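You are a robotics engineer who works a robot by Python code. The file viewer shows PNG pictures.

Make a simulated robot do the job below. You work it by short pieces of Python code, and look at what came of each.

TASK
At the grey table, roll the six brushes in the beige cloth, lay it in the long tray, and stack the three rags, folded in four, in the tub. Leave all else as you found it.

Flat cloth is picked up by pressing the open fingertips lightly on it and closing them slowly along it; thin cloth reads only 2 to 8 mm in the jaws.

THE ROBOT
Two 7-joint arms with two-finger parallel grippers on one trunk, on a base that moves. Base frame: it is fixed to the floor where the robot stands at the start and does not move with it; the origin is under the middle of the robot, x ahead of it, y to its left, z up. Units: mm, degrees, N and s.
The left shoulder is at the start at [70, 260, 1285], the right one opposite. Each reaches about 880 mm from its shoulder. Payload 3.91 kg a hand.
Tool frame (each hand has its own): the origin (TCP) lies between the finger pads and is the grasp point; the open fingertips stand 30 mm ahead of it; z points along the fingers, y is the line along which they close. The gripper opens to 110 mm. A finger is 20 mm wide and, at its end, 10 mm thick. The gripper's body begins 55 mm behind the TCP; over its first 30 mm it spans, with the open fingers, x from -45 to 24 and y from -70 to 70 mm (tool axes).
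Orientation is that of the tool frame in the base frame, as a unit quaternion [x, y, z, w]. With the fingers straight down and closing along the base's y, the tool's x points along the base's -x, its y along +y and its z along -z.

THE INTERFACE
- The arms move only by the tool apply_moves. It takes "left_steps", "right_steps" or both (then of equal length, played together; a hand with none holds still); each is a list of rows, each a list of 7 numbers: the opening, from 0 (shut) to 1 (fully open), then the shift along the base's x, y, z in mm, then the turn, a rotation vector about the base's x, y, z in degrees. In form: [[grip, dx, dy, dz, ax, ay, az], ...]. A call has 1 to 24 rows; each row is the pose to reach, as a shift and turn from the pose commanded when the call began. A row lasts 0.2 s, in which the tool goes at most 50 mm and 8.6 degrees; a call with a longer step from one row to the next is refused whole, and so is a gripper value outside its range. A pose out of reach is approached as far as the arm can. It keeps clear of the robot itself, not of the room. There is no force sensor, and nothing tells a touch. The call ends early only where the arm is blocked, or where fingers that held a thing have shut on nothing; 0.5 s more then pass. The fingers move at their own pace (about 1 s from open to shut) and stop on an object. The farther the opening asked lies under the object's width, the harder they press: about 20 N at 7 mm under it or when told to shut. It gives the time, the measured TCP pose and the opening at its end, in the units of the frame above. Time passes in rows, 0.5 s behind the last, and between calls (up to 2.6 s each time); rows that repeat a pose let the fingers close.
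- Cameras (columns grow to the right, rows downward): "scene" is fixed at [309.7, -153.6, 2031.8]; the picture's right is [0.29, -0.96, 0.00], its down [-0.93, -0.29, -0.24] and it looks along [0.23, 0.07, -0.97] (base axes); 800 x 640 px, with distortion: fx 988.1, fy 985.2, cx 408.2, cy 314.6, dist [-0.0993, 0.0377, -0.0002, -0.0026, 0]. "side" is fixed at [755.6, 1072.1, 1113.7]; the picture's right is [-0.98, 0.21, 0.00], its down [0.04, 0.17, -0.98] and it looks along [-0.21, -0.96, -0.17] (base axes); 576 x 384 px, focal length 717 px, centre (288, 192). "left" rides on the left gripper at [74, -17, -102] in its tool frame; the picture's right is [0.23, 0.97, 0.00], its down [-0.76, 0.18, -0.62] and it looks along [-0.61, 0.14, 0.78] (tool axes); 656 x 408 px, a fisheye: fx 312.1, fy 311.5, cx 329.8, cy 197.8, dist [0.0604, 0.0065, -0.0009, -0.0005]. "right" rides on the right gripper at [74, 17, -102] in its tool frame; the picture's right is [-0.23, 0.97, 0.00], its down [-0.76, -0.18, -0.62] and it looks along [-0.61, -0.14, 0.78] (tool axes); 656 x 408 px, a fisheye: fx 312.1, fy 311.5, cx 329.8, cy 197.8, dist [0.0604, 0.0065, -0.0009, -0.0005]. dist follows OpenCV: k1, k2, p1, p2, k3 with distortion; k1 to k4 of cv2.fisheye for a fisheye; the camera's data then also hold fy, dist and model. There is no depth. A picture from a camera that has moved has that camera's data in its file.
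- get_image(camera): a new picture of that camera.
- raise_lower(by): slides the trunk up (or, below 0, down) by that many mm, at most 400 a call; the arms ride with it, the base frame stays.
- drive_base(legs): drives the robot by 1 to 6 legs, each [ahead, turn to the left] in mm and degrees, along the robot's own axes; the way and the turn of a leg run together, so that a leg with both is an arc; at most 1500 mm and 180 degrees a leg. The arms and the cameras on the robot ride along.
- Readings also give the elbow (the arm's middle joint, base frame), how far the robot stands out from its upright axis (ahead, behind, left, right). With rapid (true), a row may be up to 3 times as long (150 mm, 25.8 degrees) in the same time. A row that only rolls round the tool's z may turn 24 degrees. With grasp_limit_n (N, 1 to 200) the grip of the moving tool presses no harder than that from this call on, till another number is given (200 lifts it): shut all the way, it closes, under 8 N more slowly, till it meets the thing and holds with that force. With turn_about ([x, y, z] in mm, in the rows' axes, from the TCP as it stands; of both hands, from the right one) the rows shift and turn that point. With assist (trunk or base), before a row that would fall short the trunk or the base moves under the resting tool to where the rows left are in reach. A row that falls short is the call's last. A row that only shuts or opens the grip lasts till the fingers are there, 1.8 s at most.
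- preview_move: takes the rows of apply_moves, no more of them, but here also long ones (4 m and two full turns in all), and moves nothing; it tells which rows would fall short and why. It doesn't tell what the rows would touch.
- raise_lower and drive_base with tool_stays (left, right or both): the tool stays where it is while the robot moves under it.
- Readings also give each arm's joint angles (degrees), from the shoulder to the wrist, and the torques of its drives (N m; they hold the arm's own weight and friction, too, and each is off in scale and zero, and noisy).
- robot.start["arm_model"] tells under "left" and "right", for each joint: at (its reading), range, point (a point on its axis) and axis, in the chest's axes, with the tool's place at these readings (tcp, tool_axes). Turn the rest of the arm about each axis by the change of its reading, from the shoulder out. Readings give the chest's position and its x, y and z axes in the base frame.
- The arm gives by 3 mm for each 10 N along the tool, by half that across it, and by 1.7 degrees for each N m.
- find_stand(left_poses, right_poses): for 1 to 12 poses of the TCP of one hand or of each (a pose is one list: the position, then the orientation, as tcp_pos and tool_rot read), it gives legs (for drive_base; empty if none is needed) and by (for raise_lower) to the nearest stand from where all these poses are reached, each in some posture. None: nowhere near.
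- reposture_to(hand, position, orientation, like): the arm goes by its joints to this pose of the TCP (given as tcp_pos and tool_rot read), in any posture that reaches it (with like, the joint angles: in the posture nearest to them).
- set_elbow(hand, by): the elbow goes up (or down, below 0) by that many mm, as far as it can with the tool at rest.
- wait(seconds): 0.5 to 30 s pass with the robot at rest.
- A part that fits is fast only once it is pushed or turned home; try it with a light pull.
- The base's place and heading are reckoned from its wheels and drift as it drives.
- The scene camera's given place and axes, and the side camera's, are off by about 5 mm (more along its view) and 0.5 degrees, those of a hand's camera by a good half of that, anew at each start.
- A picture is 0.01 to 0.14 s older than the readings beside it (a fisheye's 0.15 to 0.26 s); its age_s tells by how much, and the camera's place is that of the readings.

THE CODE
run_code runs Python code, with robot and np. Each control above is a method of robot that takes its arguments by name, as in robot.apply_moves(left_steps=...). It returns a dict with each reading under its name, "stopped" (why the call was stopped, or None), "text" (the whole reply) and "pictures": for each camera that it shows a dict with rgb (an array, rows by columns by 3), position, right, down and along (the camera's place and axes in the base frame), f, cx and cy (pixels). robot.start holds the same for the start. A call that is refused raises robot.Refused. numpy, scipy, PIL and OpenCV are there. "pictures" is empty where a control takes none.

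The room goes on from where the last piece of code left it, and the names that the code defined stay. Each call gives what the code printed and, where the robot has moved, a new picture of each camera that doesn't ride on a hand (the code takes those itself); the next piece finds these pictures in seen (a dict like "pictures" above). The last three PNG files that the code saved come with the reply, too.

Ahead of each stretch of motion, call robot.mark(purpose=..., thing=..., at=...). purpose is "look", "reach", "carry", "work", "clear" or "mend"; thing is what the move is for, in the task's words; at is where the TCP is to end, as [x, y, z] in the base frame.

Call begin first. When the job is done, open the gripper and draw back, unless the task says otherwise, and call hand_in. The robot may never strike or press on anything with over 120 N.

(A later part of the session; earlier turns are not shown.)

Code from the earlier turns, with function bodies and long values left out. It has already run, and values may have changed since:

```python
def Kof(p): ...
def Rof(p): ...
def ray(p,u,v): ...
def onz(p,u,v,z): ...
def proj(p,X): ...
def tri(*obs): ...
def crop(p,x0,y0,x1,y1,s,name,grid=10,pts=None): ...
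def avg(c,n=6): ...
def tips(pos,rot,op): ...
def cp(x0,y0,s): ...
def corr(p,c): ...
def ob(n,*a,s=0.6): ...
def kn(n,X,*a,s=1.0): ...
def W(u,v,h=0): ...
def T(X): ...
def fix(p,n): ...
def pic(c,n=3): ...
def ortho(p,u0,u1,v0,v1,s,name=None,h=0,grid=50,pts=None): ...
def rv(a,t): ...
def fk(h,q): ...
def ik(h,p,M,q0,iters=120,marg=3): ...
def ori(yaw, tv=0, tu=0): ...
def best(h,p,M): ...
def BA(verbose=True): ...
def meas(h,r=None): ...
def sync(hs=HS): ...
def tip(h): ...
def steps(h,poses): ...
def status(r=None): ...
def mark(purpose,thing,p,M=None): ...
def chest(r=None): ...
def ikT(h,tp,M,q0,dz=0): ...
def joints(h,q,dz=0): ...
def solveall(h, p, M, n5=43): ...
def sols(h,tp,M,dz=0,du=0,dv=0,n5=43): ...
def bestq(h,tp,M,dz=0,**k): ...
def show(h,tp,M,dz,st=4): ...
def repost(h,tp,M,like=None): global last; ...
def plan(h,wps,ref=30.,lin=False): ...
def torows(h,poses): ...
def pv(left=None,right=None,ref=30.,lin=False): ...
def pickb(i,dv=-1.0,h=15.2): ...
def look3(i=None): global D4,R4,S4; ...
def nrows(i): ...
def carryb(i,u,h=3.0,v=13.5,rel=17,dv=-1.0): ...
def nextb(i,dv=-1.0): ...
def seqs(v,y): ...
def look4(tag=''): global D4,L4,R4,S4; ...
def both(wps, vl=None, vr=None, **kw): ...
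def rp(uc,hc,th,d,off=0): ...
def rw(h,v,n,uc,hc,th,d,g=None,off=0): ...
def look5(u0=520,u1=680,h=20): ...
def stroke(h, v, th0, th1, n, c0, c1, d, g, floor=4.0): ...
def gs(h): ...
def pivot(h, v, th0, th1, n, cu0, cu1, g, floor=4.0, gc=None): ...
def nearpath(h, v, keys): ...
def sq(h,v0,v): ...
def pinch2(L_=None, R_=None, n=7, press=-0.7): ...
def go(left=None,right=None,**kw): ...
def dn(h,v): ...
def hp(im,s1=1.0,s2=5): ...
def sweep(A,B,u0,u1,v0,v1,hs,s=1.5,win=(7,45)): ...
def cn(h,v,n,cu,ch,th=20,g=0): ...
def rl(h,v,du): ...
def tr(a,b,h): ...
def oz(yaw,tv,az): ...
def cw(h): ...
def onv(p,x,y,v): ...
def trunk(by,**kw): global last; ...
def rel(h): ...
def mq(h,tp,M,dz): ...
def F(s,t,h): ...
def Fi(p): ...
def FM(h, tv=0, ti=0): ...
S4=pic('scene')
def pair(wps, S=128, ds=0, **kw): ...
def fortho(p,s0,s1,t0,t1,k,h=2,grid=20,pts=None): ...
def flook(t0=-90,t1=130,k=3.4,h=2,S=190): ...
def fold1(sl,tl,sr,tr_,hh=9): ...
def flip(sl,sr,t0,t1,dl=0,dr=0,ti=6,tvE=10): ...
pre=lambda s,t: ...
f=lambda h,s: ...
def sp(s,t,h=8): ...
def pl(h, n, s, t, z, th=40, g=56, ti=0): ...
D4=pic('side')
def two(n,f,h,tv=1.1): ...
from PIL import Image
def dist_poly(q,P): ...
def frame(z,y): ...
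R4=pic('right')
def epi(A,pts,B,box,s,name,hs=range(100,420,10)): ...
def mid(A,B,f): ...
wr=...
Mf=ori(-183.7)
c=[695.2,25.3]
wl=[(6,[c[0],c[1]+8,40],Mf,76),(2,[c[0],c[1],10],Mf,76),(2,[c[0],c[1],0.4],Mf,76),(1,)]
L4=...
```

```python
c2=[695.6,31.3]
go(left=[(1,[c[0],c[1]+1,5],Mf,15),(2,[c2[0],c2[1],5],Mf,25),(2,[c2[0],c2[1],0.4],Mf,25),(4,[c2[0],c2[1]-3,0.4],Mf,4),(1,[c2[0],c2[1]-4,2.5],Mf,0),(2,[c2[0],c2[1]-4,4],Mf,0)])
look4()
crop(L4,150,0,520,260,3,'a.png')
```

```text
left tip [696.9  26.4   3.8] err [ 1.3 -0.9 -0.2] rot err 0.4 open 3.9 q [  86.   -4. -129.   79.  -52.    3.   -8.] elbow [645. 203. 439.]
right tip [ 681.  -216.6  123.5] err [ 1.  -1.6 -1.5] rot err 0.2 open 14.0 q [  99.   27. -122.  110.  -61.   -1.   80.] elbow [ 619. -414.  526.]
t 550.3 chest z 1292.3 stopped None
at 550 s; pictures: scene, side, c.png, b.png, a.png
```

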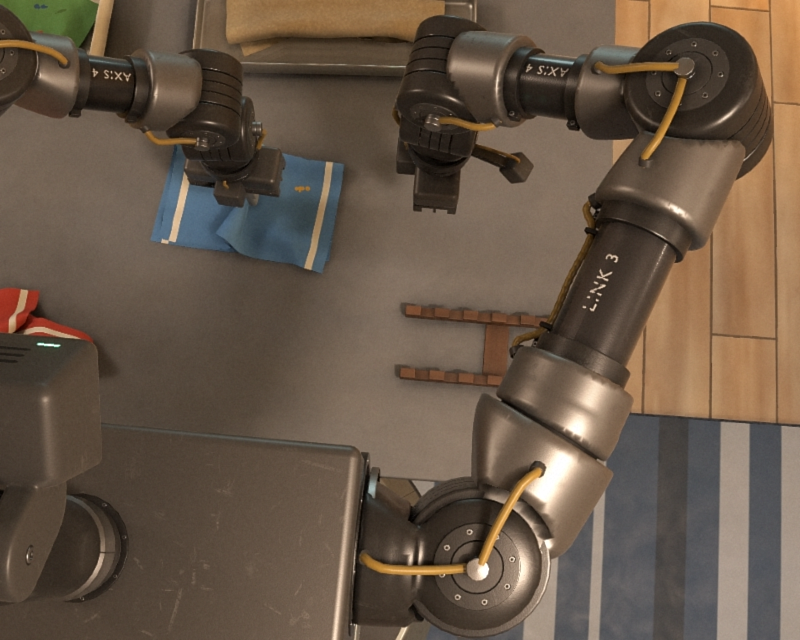

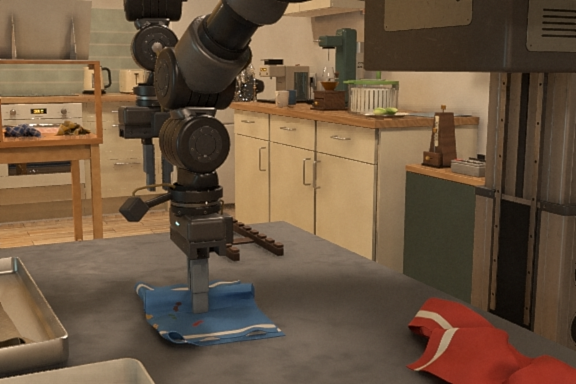

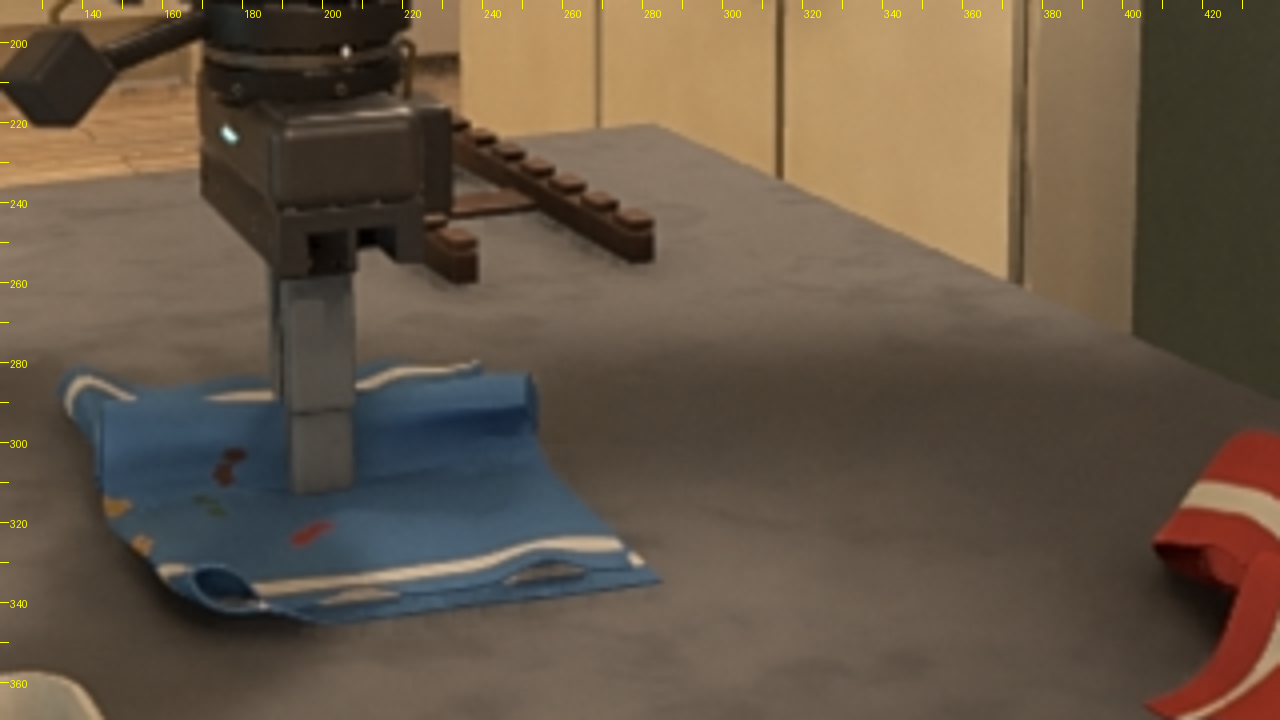

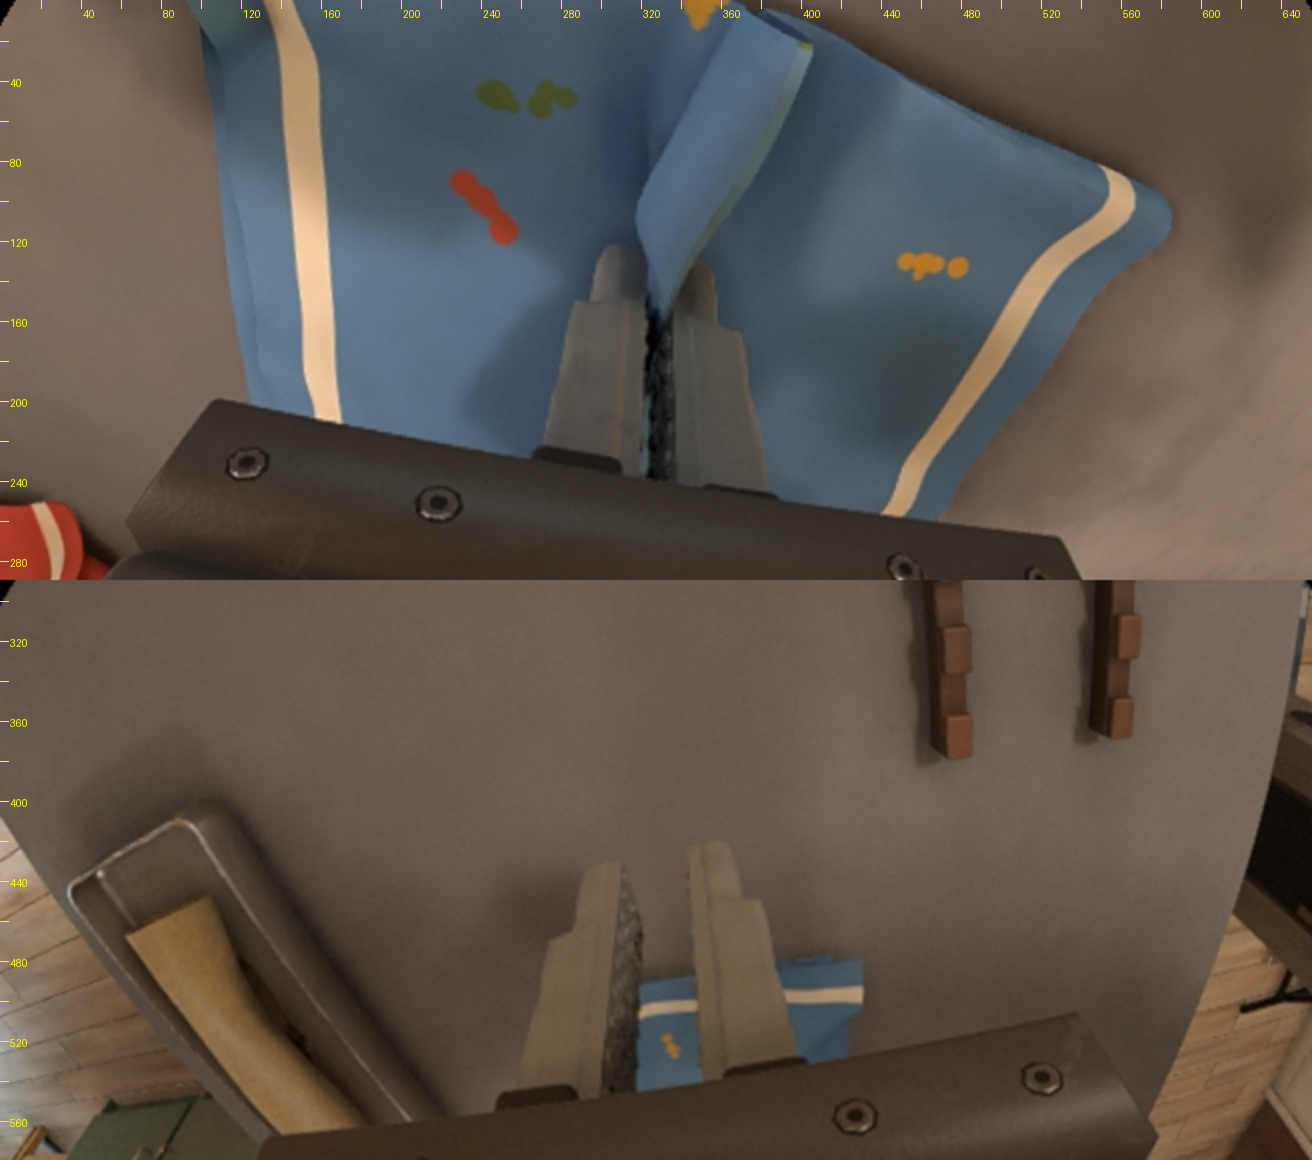

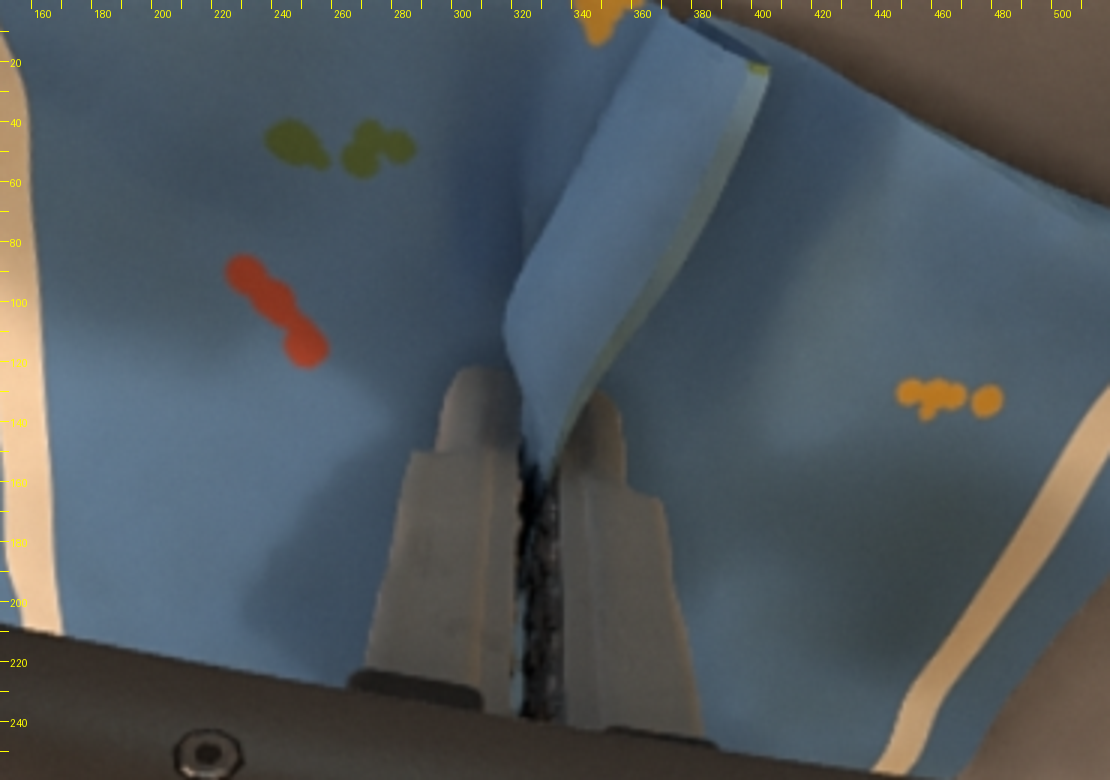

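```python
mark('work','blue rag',[695.6,27.3,45],Mf)
go(left=[(4,[695.6,27.3,45],Mf,0)])
look4()
crop(S4,130,110,380,300,4,'a.png')
```

```text
left tip [696.9  26.1  45.2] err [ 1.3 -1.2  0.2] rot err 0.4 open 3.9 q [  90.   -2. -126.   85.  -54.    4.   -5.] elbow [649. 213. 470.]
right tip [ 680.9 -216.6  123.5] err [ 0.9 -1.6 -1.5] rot err 0.2 open 14.0 q [  99.   27. -122.  110.  -61.   -1.   80.] elbow [ 619. -414.  526.]
t 551.5 chest z 1292.3 stopped None
at 552 s; pictures: scene, side, c.png, b.png, a.png
```

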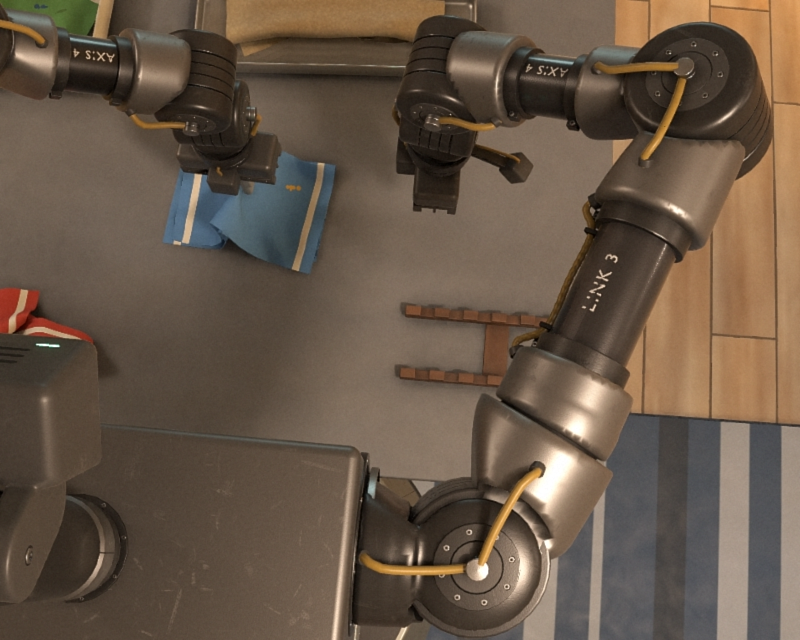

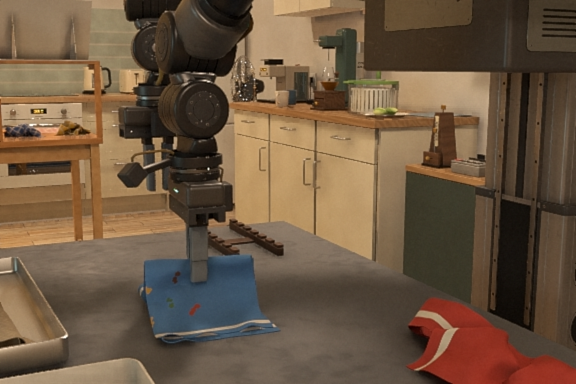

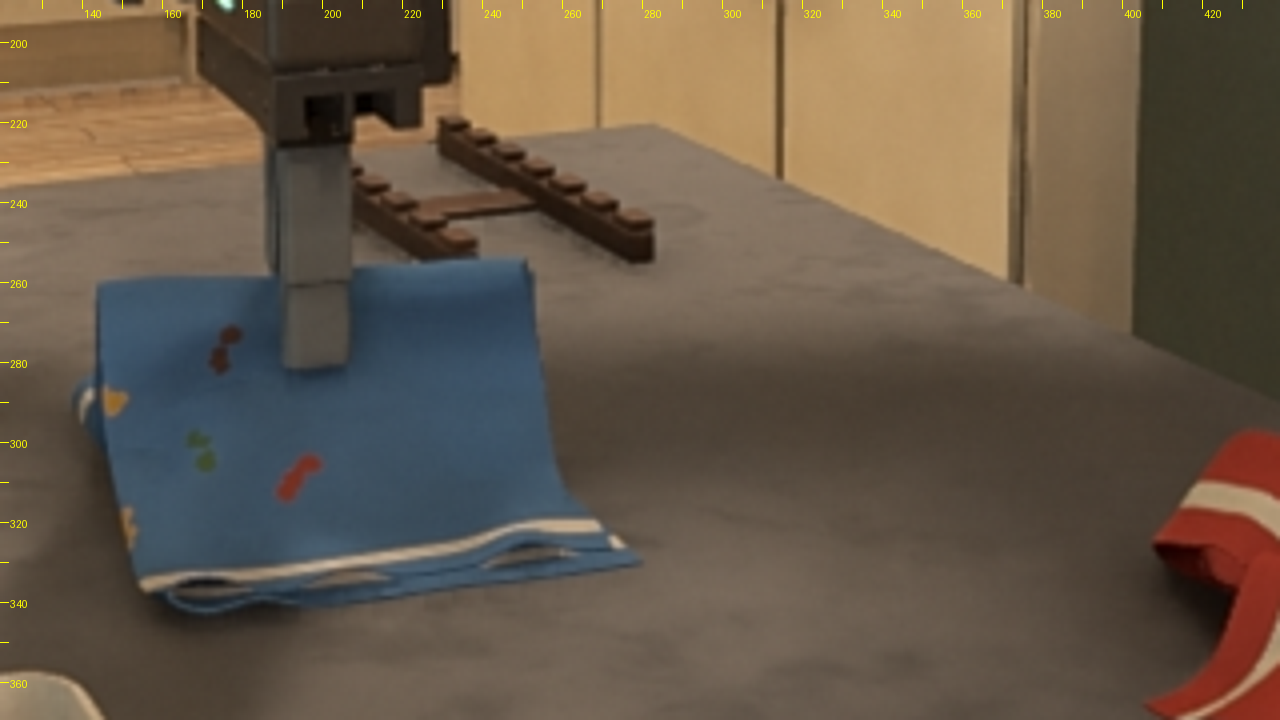

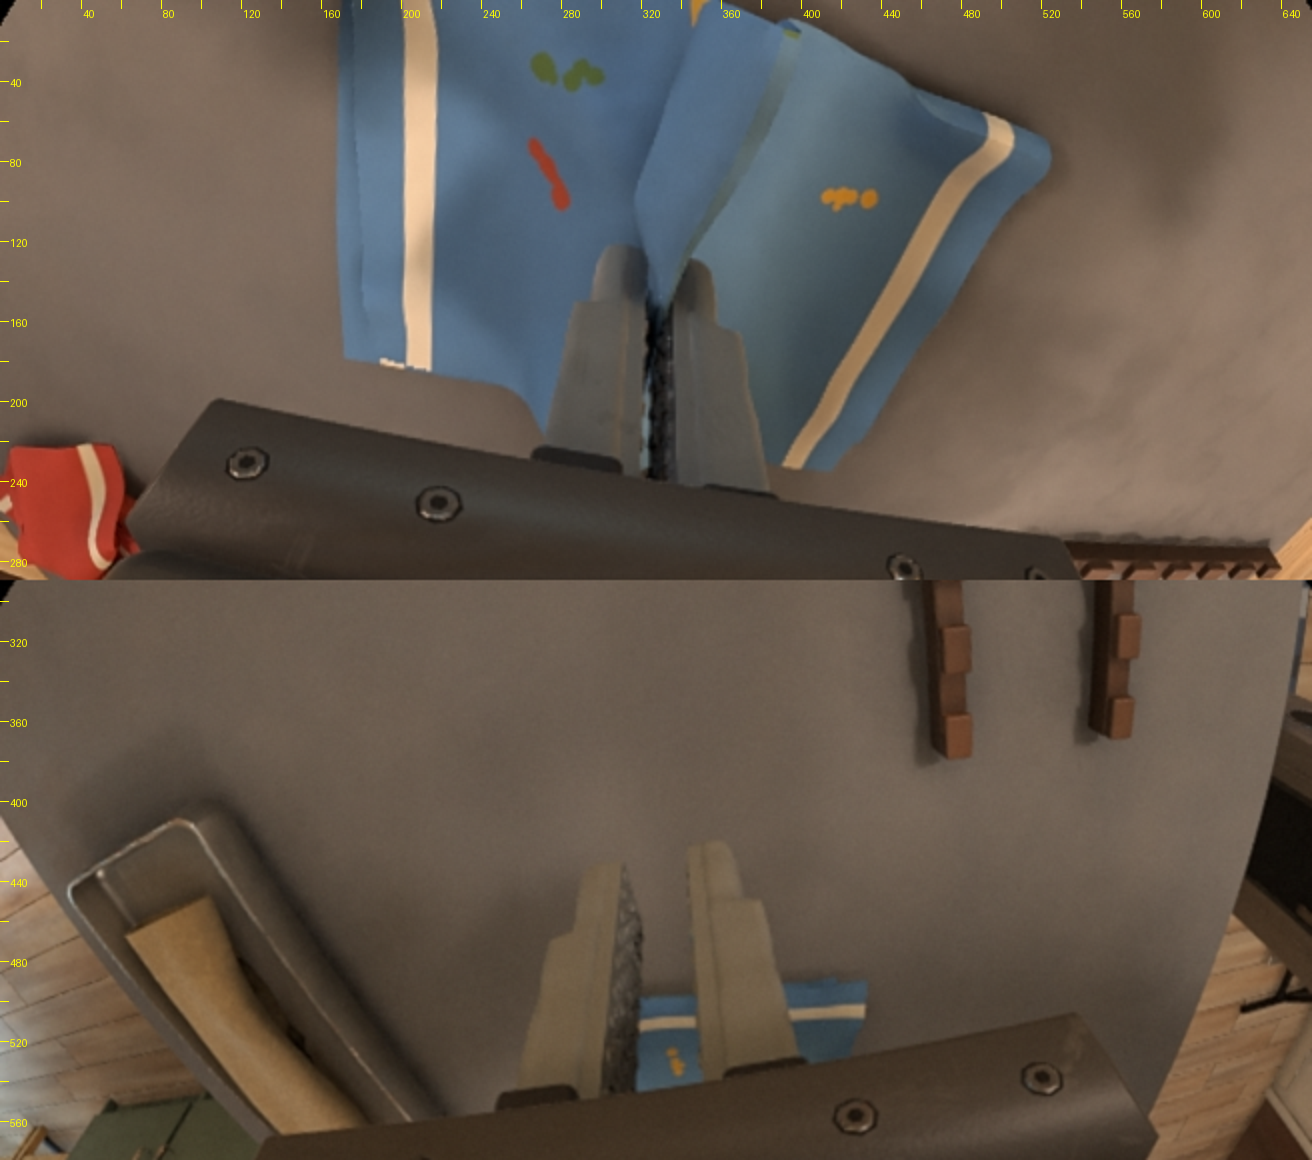

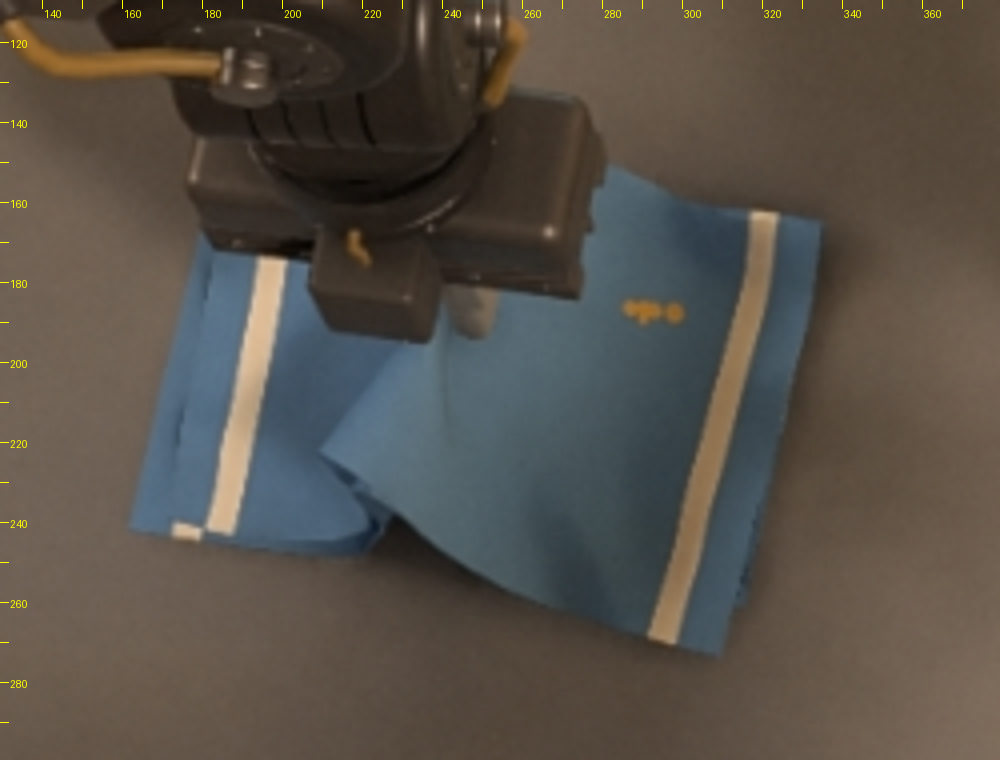

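```python
mark('work','blue rag',[700,45,165],Mf)
go(left=[(6,[696,27.3,125],Mf,0),(3,[700,45,165],Mf,0)])
look4()
crop(D4,110,130,290,320,5,'a.png')
crop(R4,280,140,480,280,5,'c.png')
```

```text
left tip [700.9  44.6 165.2] err [ 0.9 -0.4  0.2] rot err 0.4 open 3.9 q [ 104.    3. -119.   96.  -60.   12.   -1.] elbow [643. 248. 562.]
right tip [ 680.8 -216.1  123.6] err [ 0.8 -1.1 -1.4] rot err 0.2 open 14.0 q [ 100.   27. -121.  110.  -62.   -1.   80.] elbow [ 618. -414.  525.]
t 553.8 chest z 1287.9 stopped None
at 554 s; pictures: scene, side, b.png, a.png, c.png
```

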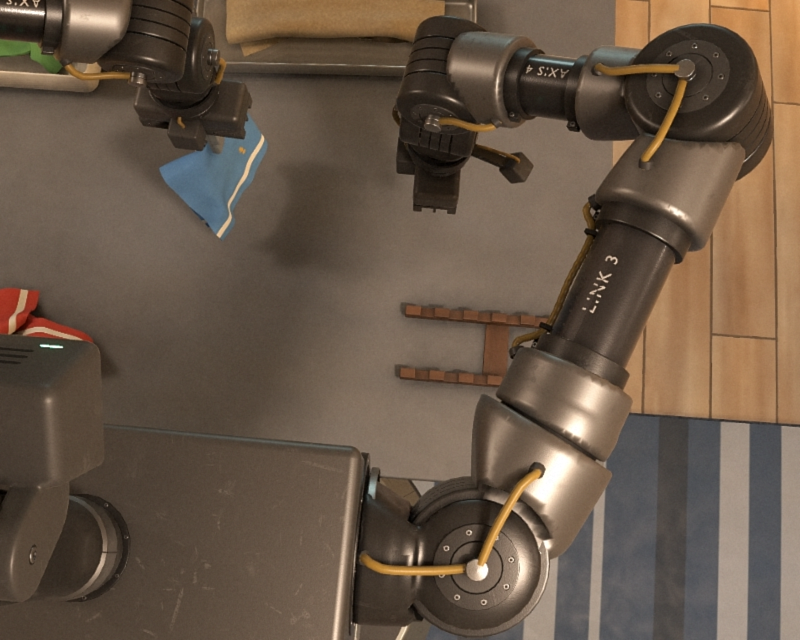

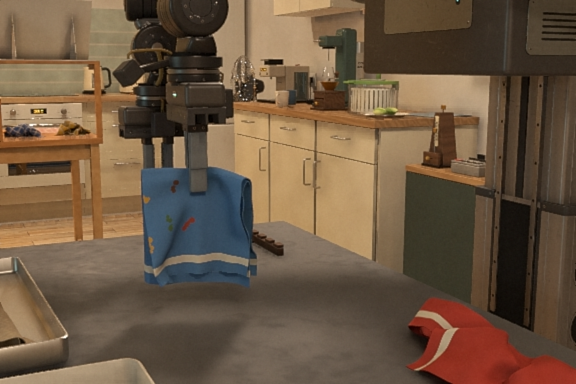

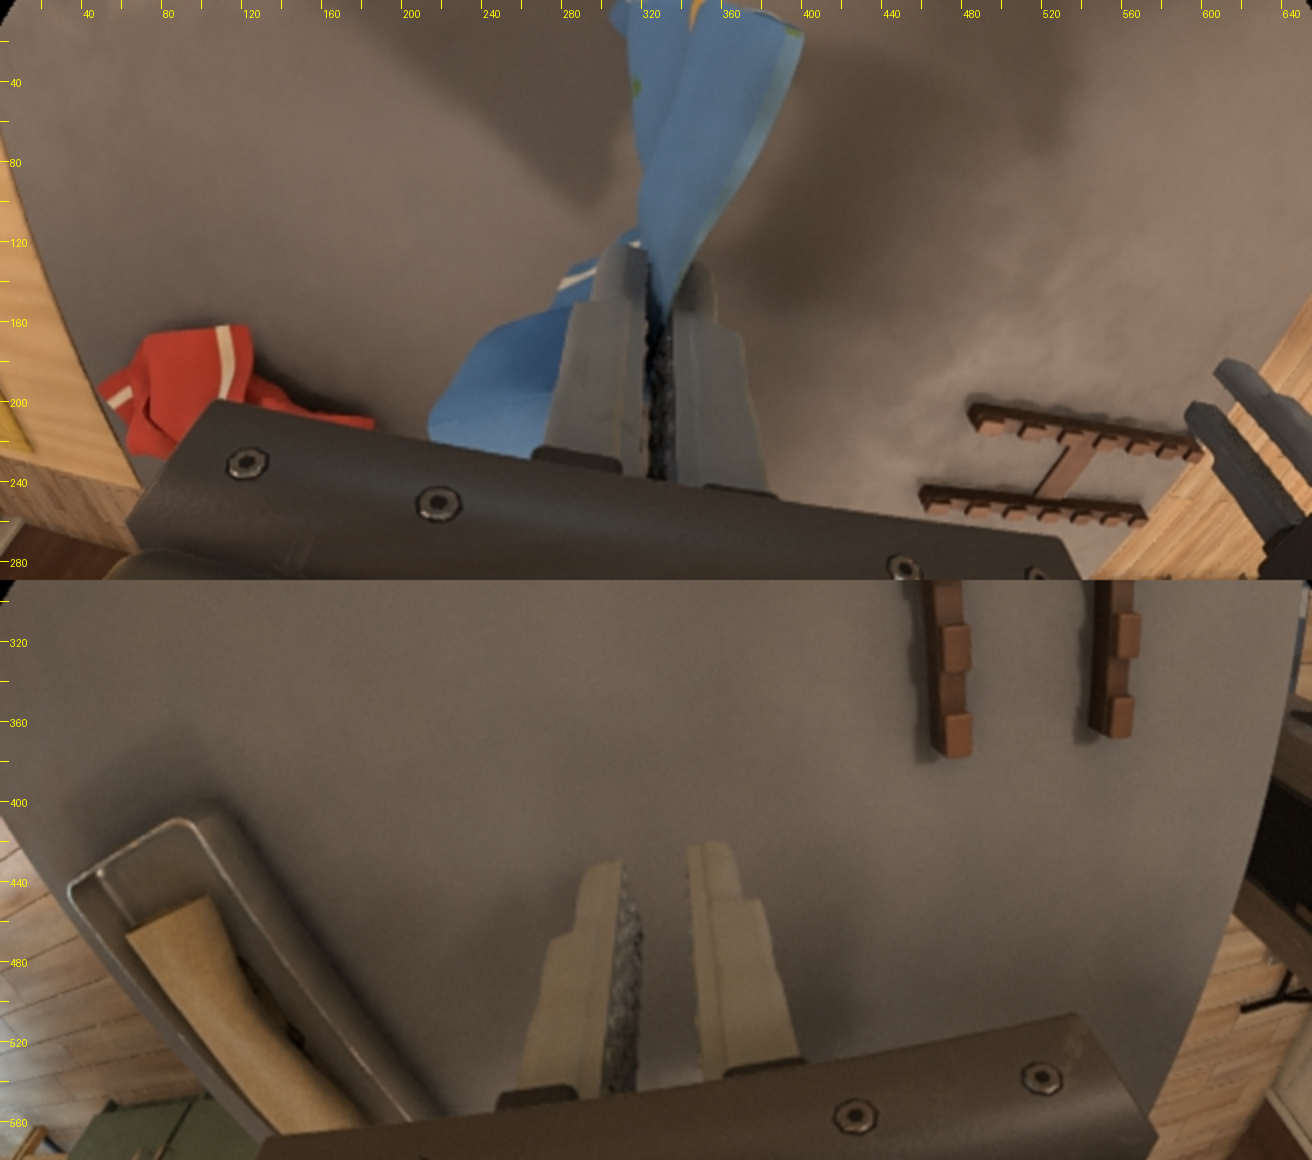

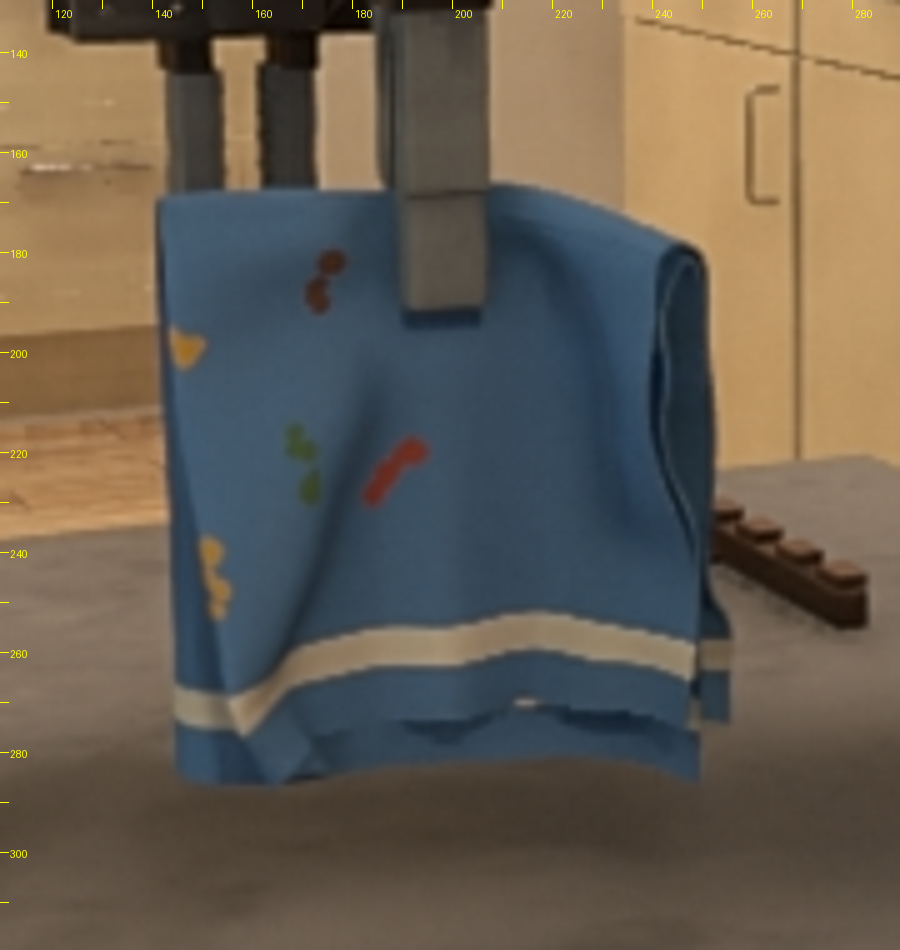

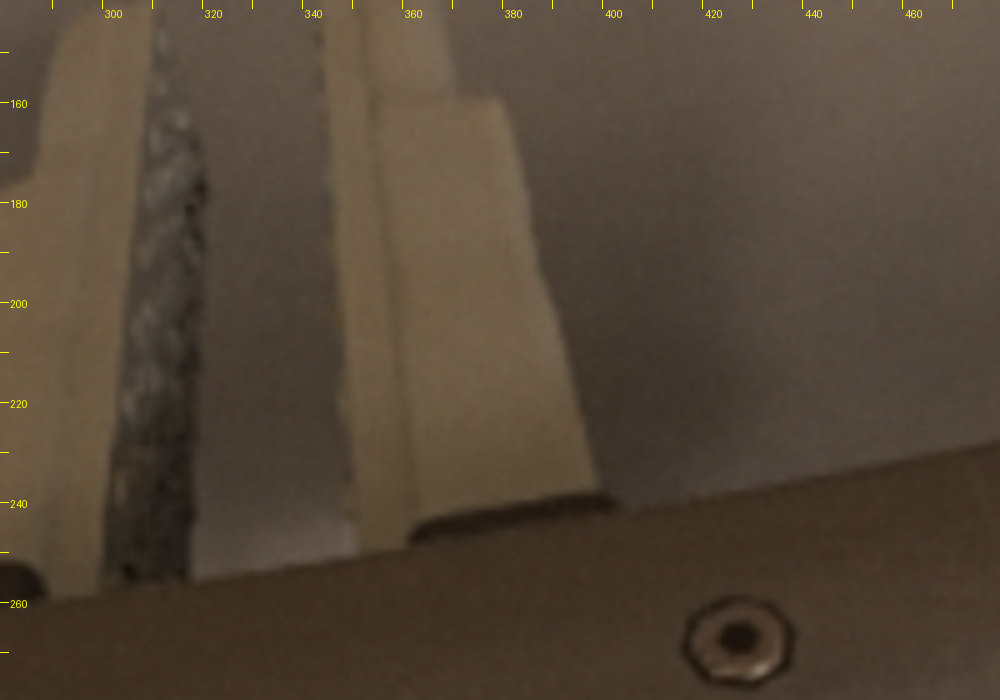

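```python
wl=[(8,[830,220,200],ori(-125,12),0),(7,[990,335,195],ori(-90,48),0)]
if pv(wl,None):
    mark('carry','blue rag',[990,335,195],ori(-90,48))
    go(left=wl)
    robot.wait(seconds=1)
    look4()
    Image.fromarray(L4['rgb']).resize((1312,816),Image.LANCZOS).save('a.png')
    ortho(L4,800,1080,220,500,3,'c.png',12,20)
```

```text
left 15 rows; max step 28.6 mm 7.5 deg
every row is in reach
left tip [990.6 334.  195.1] err [ 0.6 -1.   0.1] rot err 0.1 open 3.5 q [  92.   37. -116.   75.  -29.  -22.   34.] elbow [591. 459. 482.]
right tip [ 680.9 -216.7  123.5] err [ 0.9 -1.7 -1.5] rot err 0.3 open 14.0 q [ 100.   27. -121.  110.  -62.   -1.   80.] elbow [ 618. -414.  525.]
t 560.2 chest z 1288.1 stopped None
at 562 s; pictures: scene, side, b.png, a.png, c.png
```

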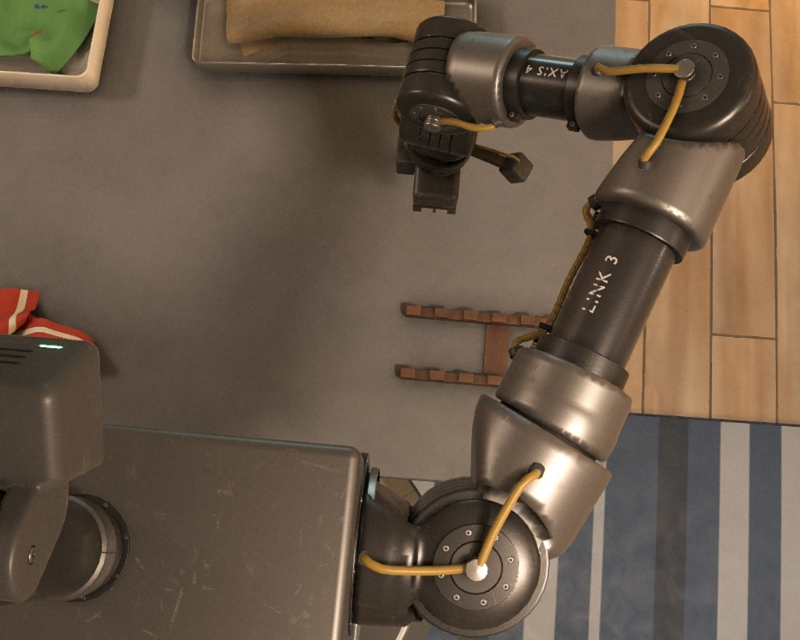

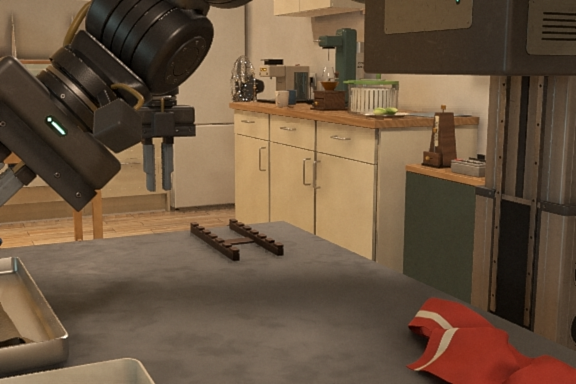

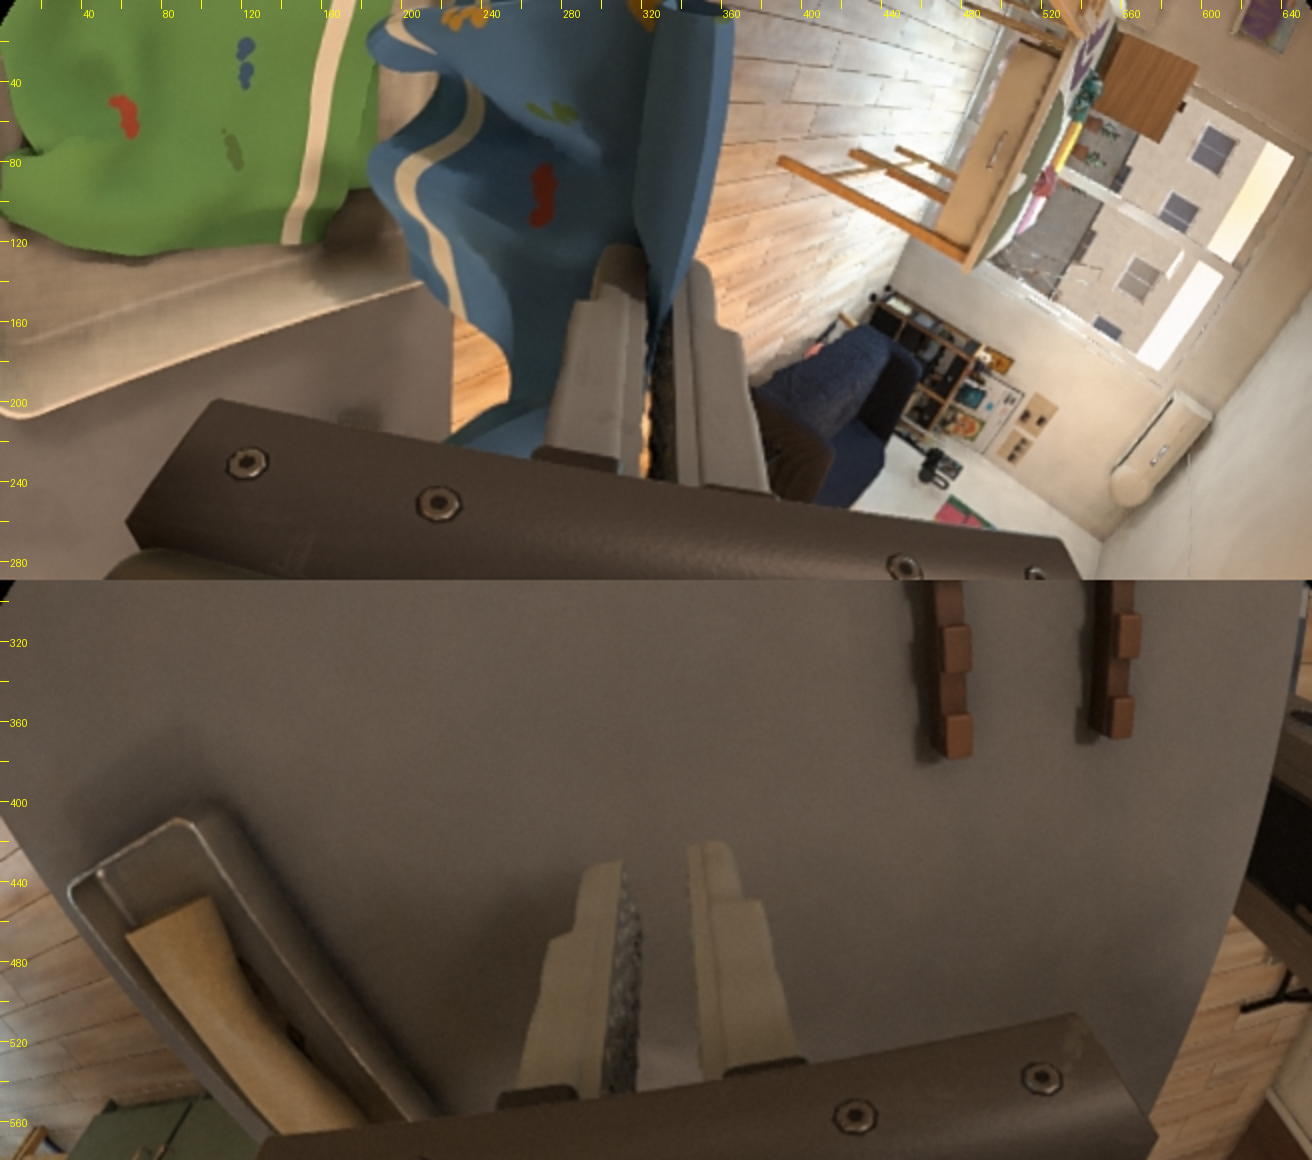

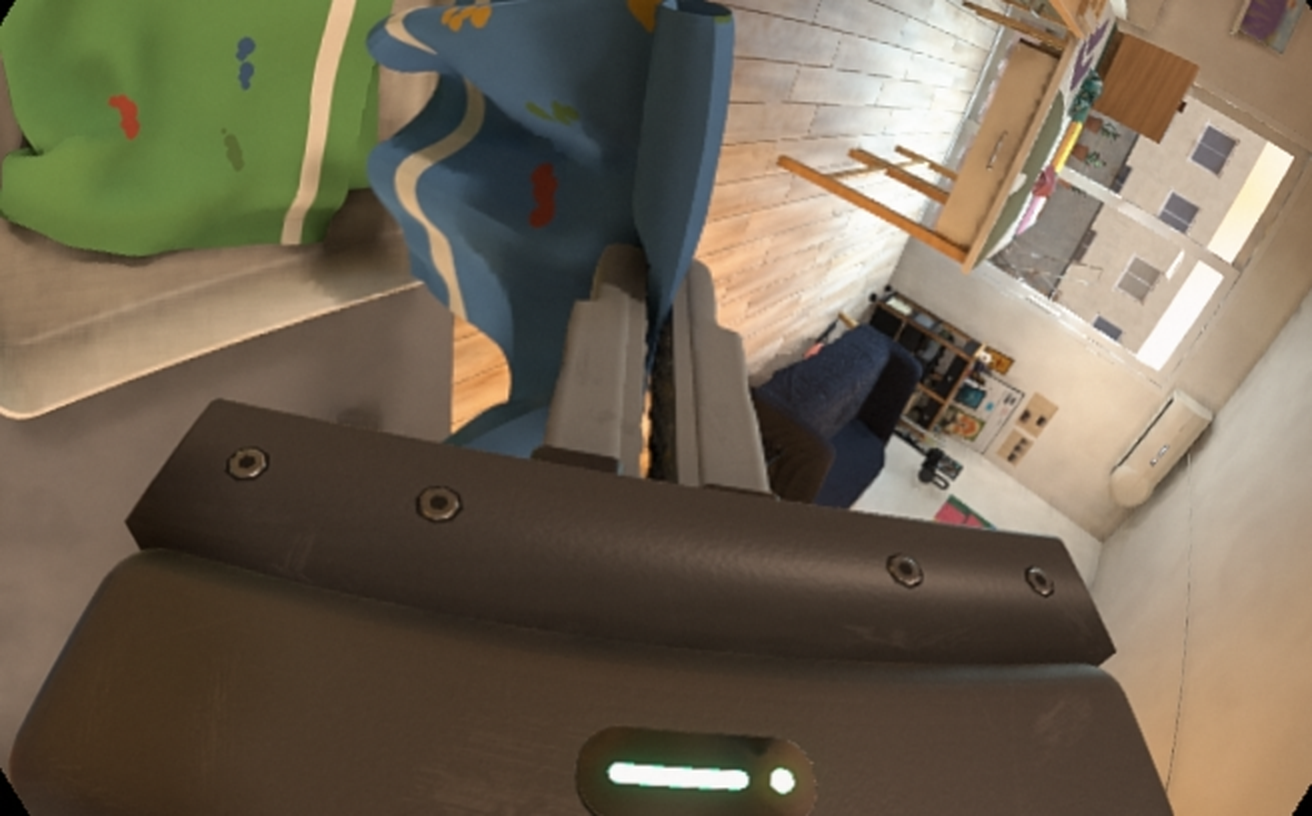

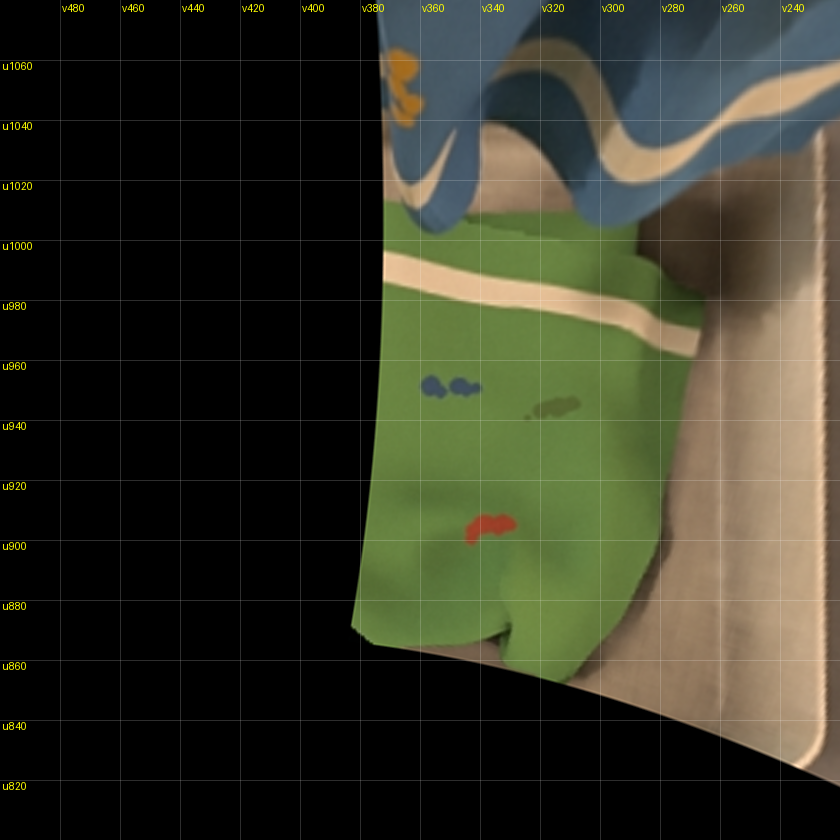

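```python
wl=[(3,[1064,342,184],ori(-90,55),0),(2,[1066,342,148],ori(-90,55),0),(2,[1035,344,116],ori(-90,52),0),(3,[985,346,86],ori(-90,50),0),(2,[945,348,62],ori(-90,48),0),(2,[914,351,44],ori(-90,46),0)]
pv(wl+[(2,[890,354,28],ori(-90,44),0),(3,[862,354,66],ori(-90,38),16)],None)
if pv(wl,None):
    mark('carry','blue rag',[890,354,28],ori(-90,44))
    go(left=wl)
    look4()
    Image.fromarray(L4['rgb']).resize((1312,816),Image.LANCZOS).save('a.png')
    crop(S4,0,0,140,110,7,'c.png')
```

```text
left 19 rows; max step 35.5 mm 2.3 deg
every row is in reach
left 14 rows; max step 35.5 mm 2.3 deg
every row is in reach
left tip [914.6 349.9  43.7] err [ 0.6 -1.1 -0.3] rot err 0.6 open 3.5 q [  77.   40. -120.   78.  -12.  -29.   29.] elbow [567. 479. 400.]
right tip [ 681.  -216.4  123.5] err [ 1.  -1.4 -1.5] rot err 0.2 open 14.0 q [ 100.   27. -121.  110.  -62.   -1.   80.] elbow [ 618. -414.  525.]
t 566.5 chest z 1288.4 stopped None
at 567 s; pictures: scene, side, b.png, a.png, c.png
```

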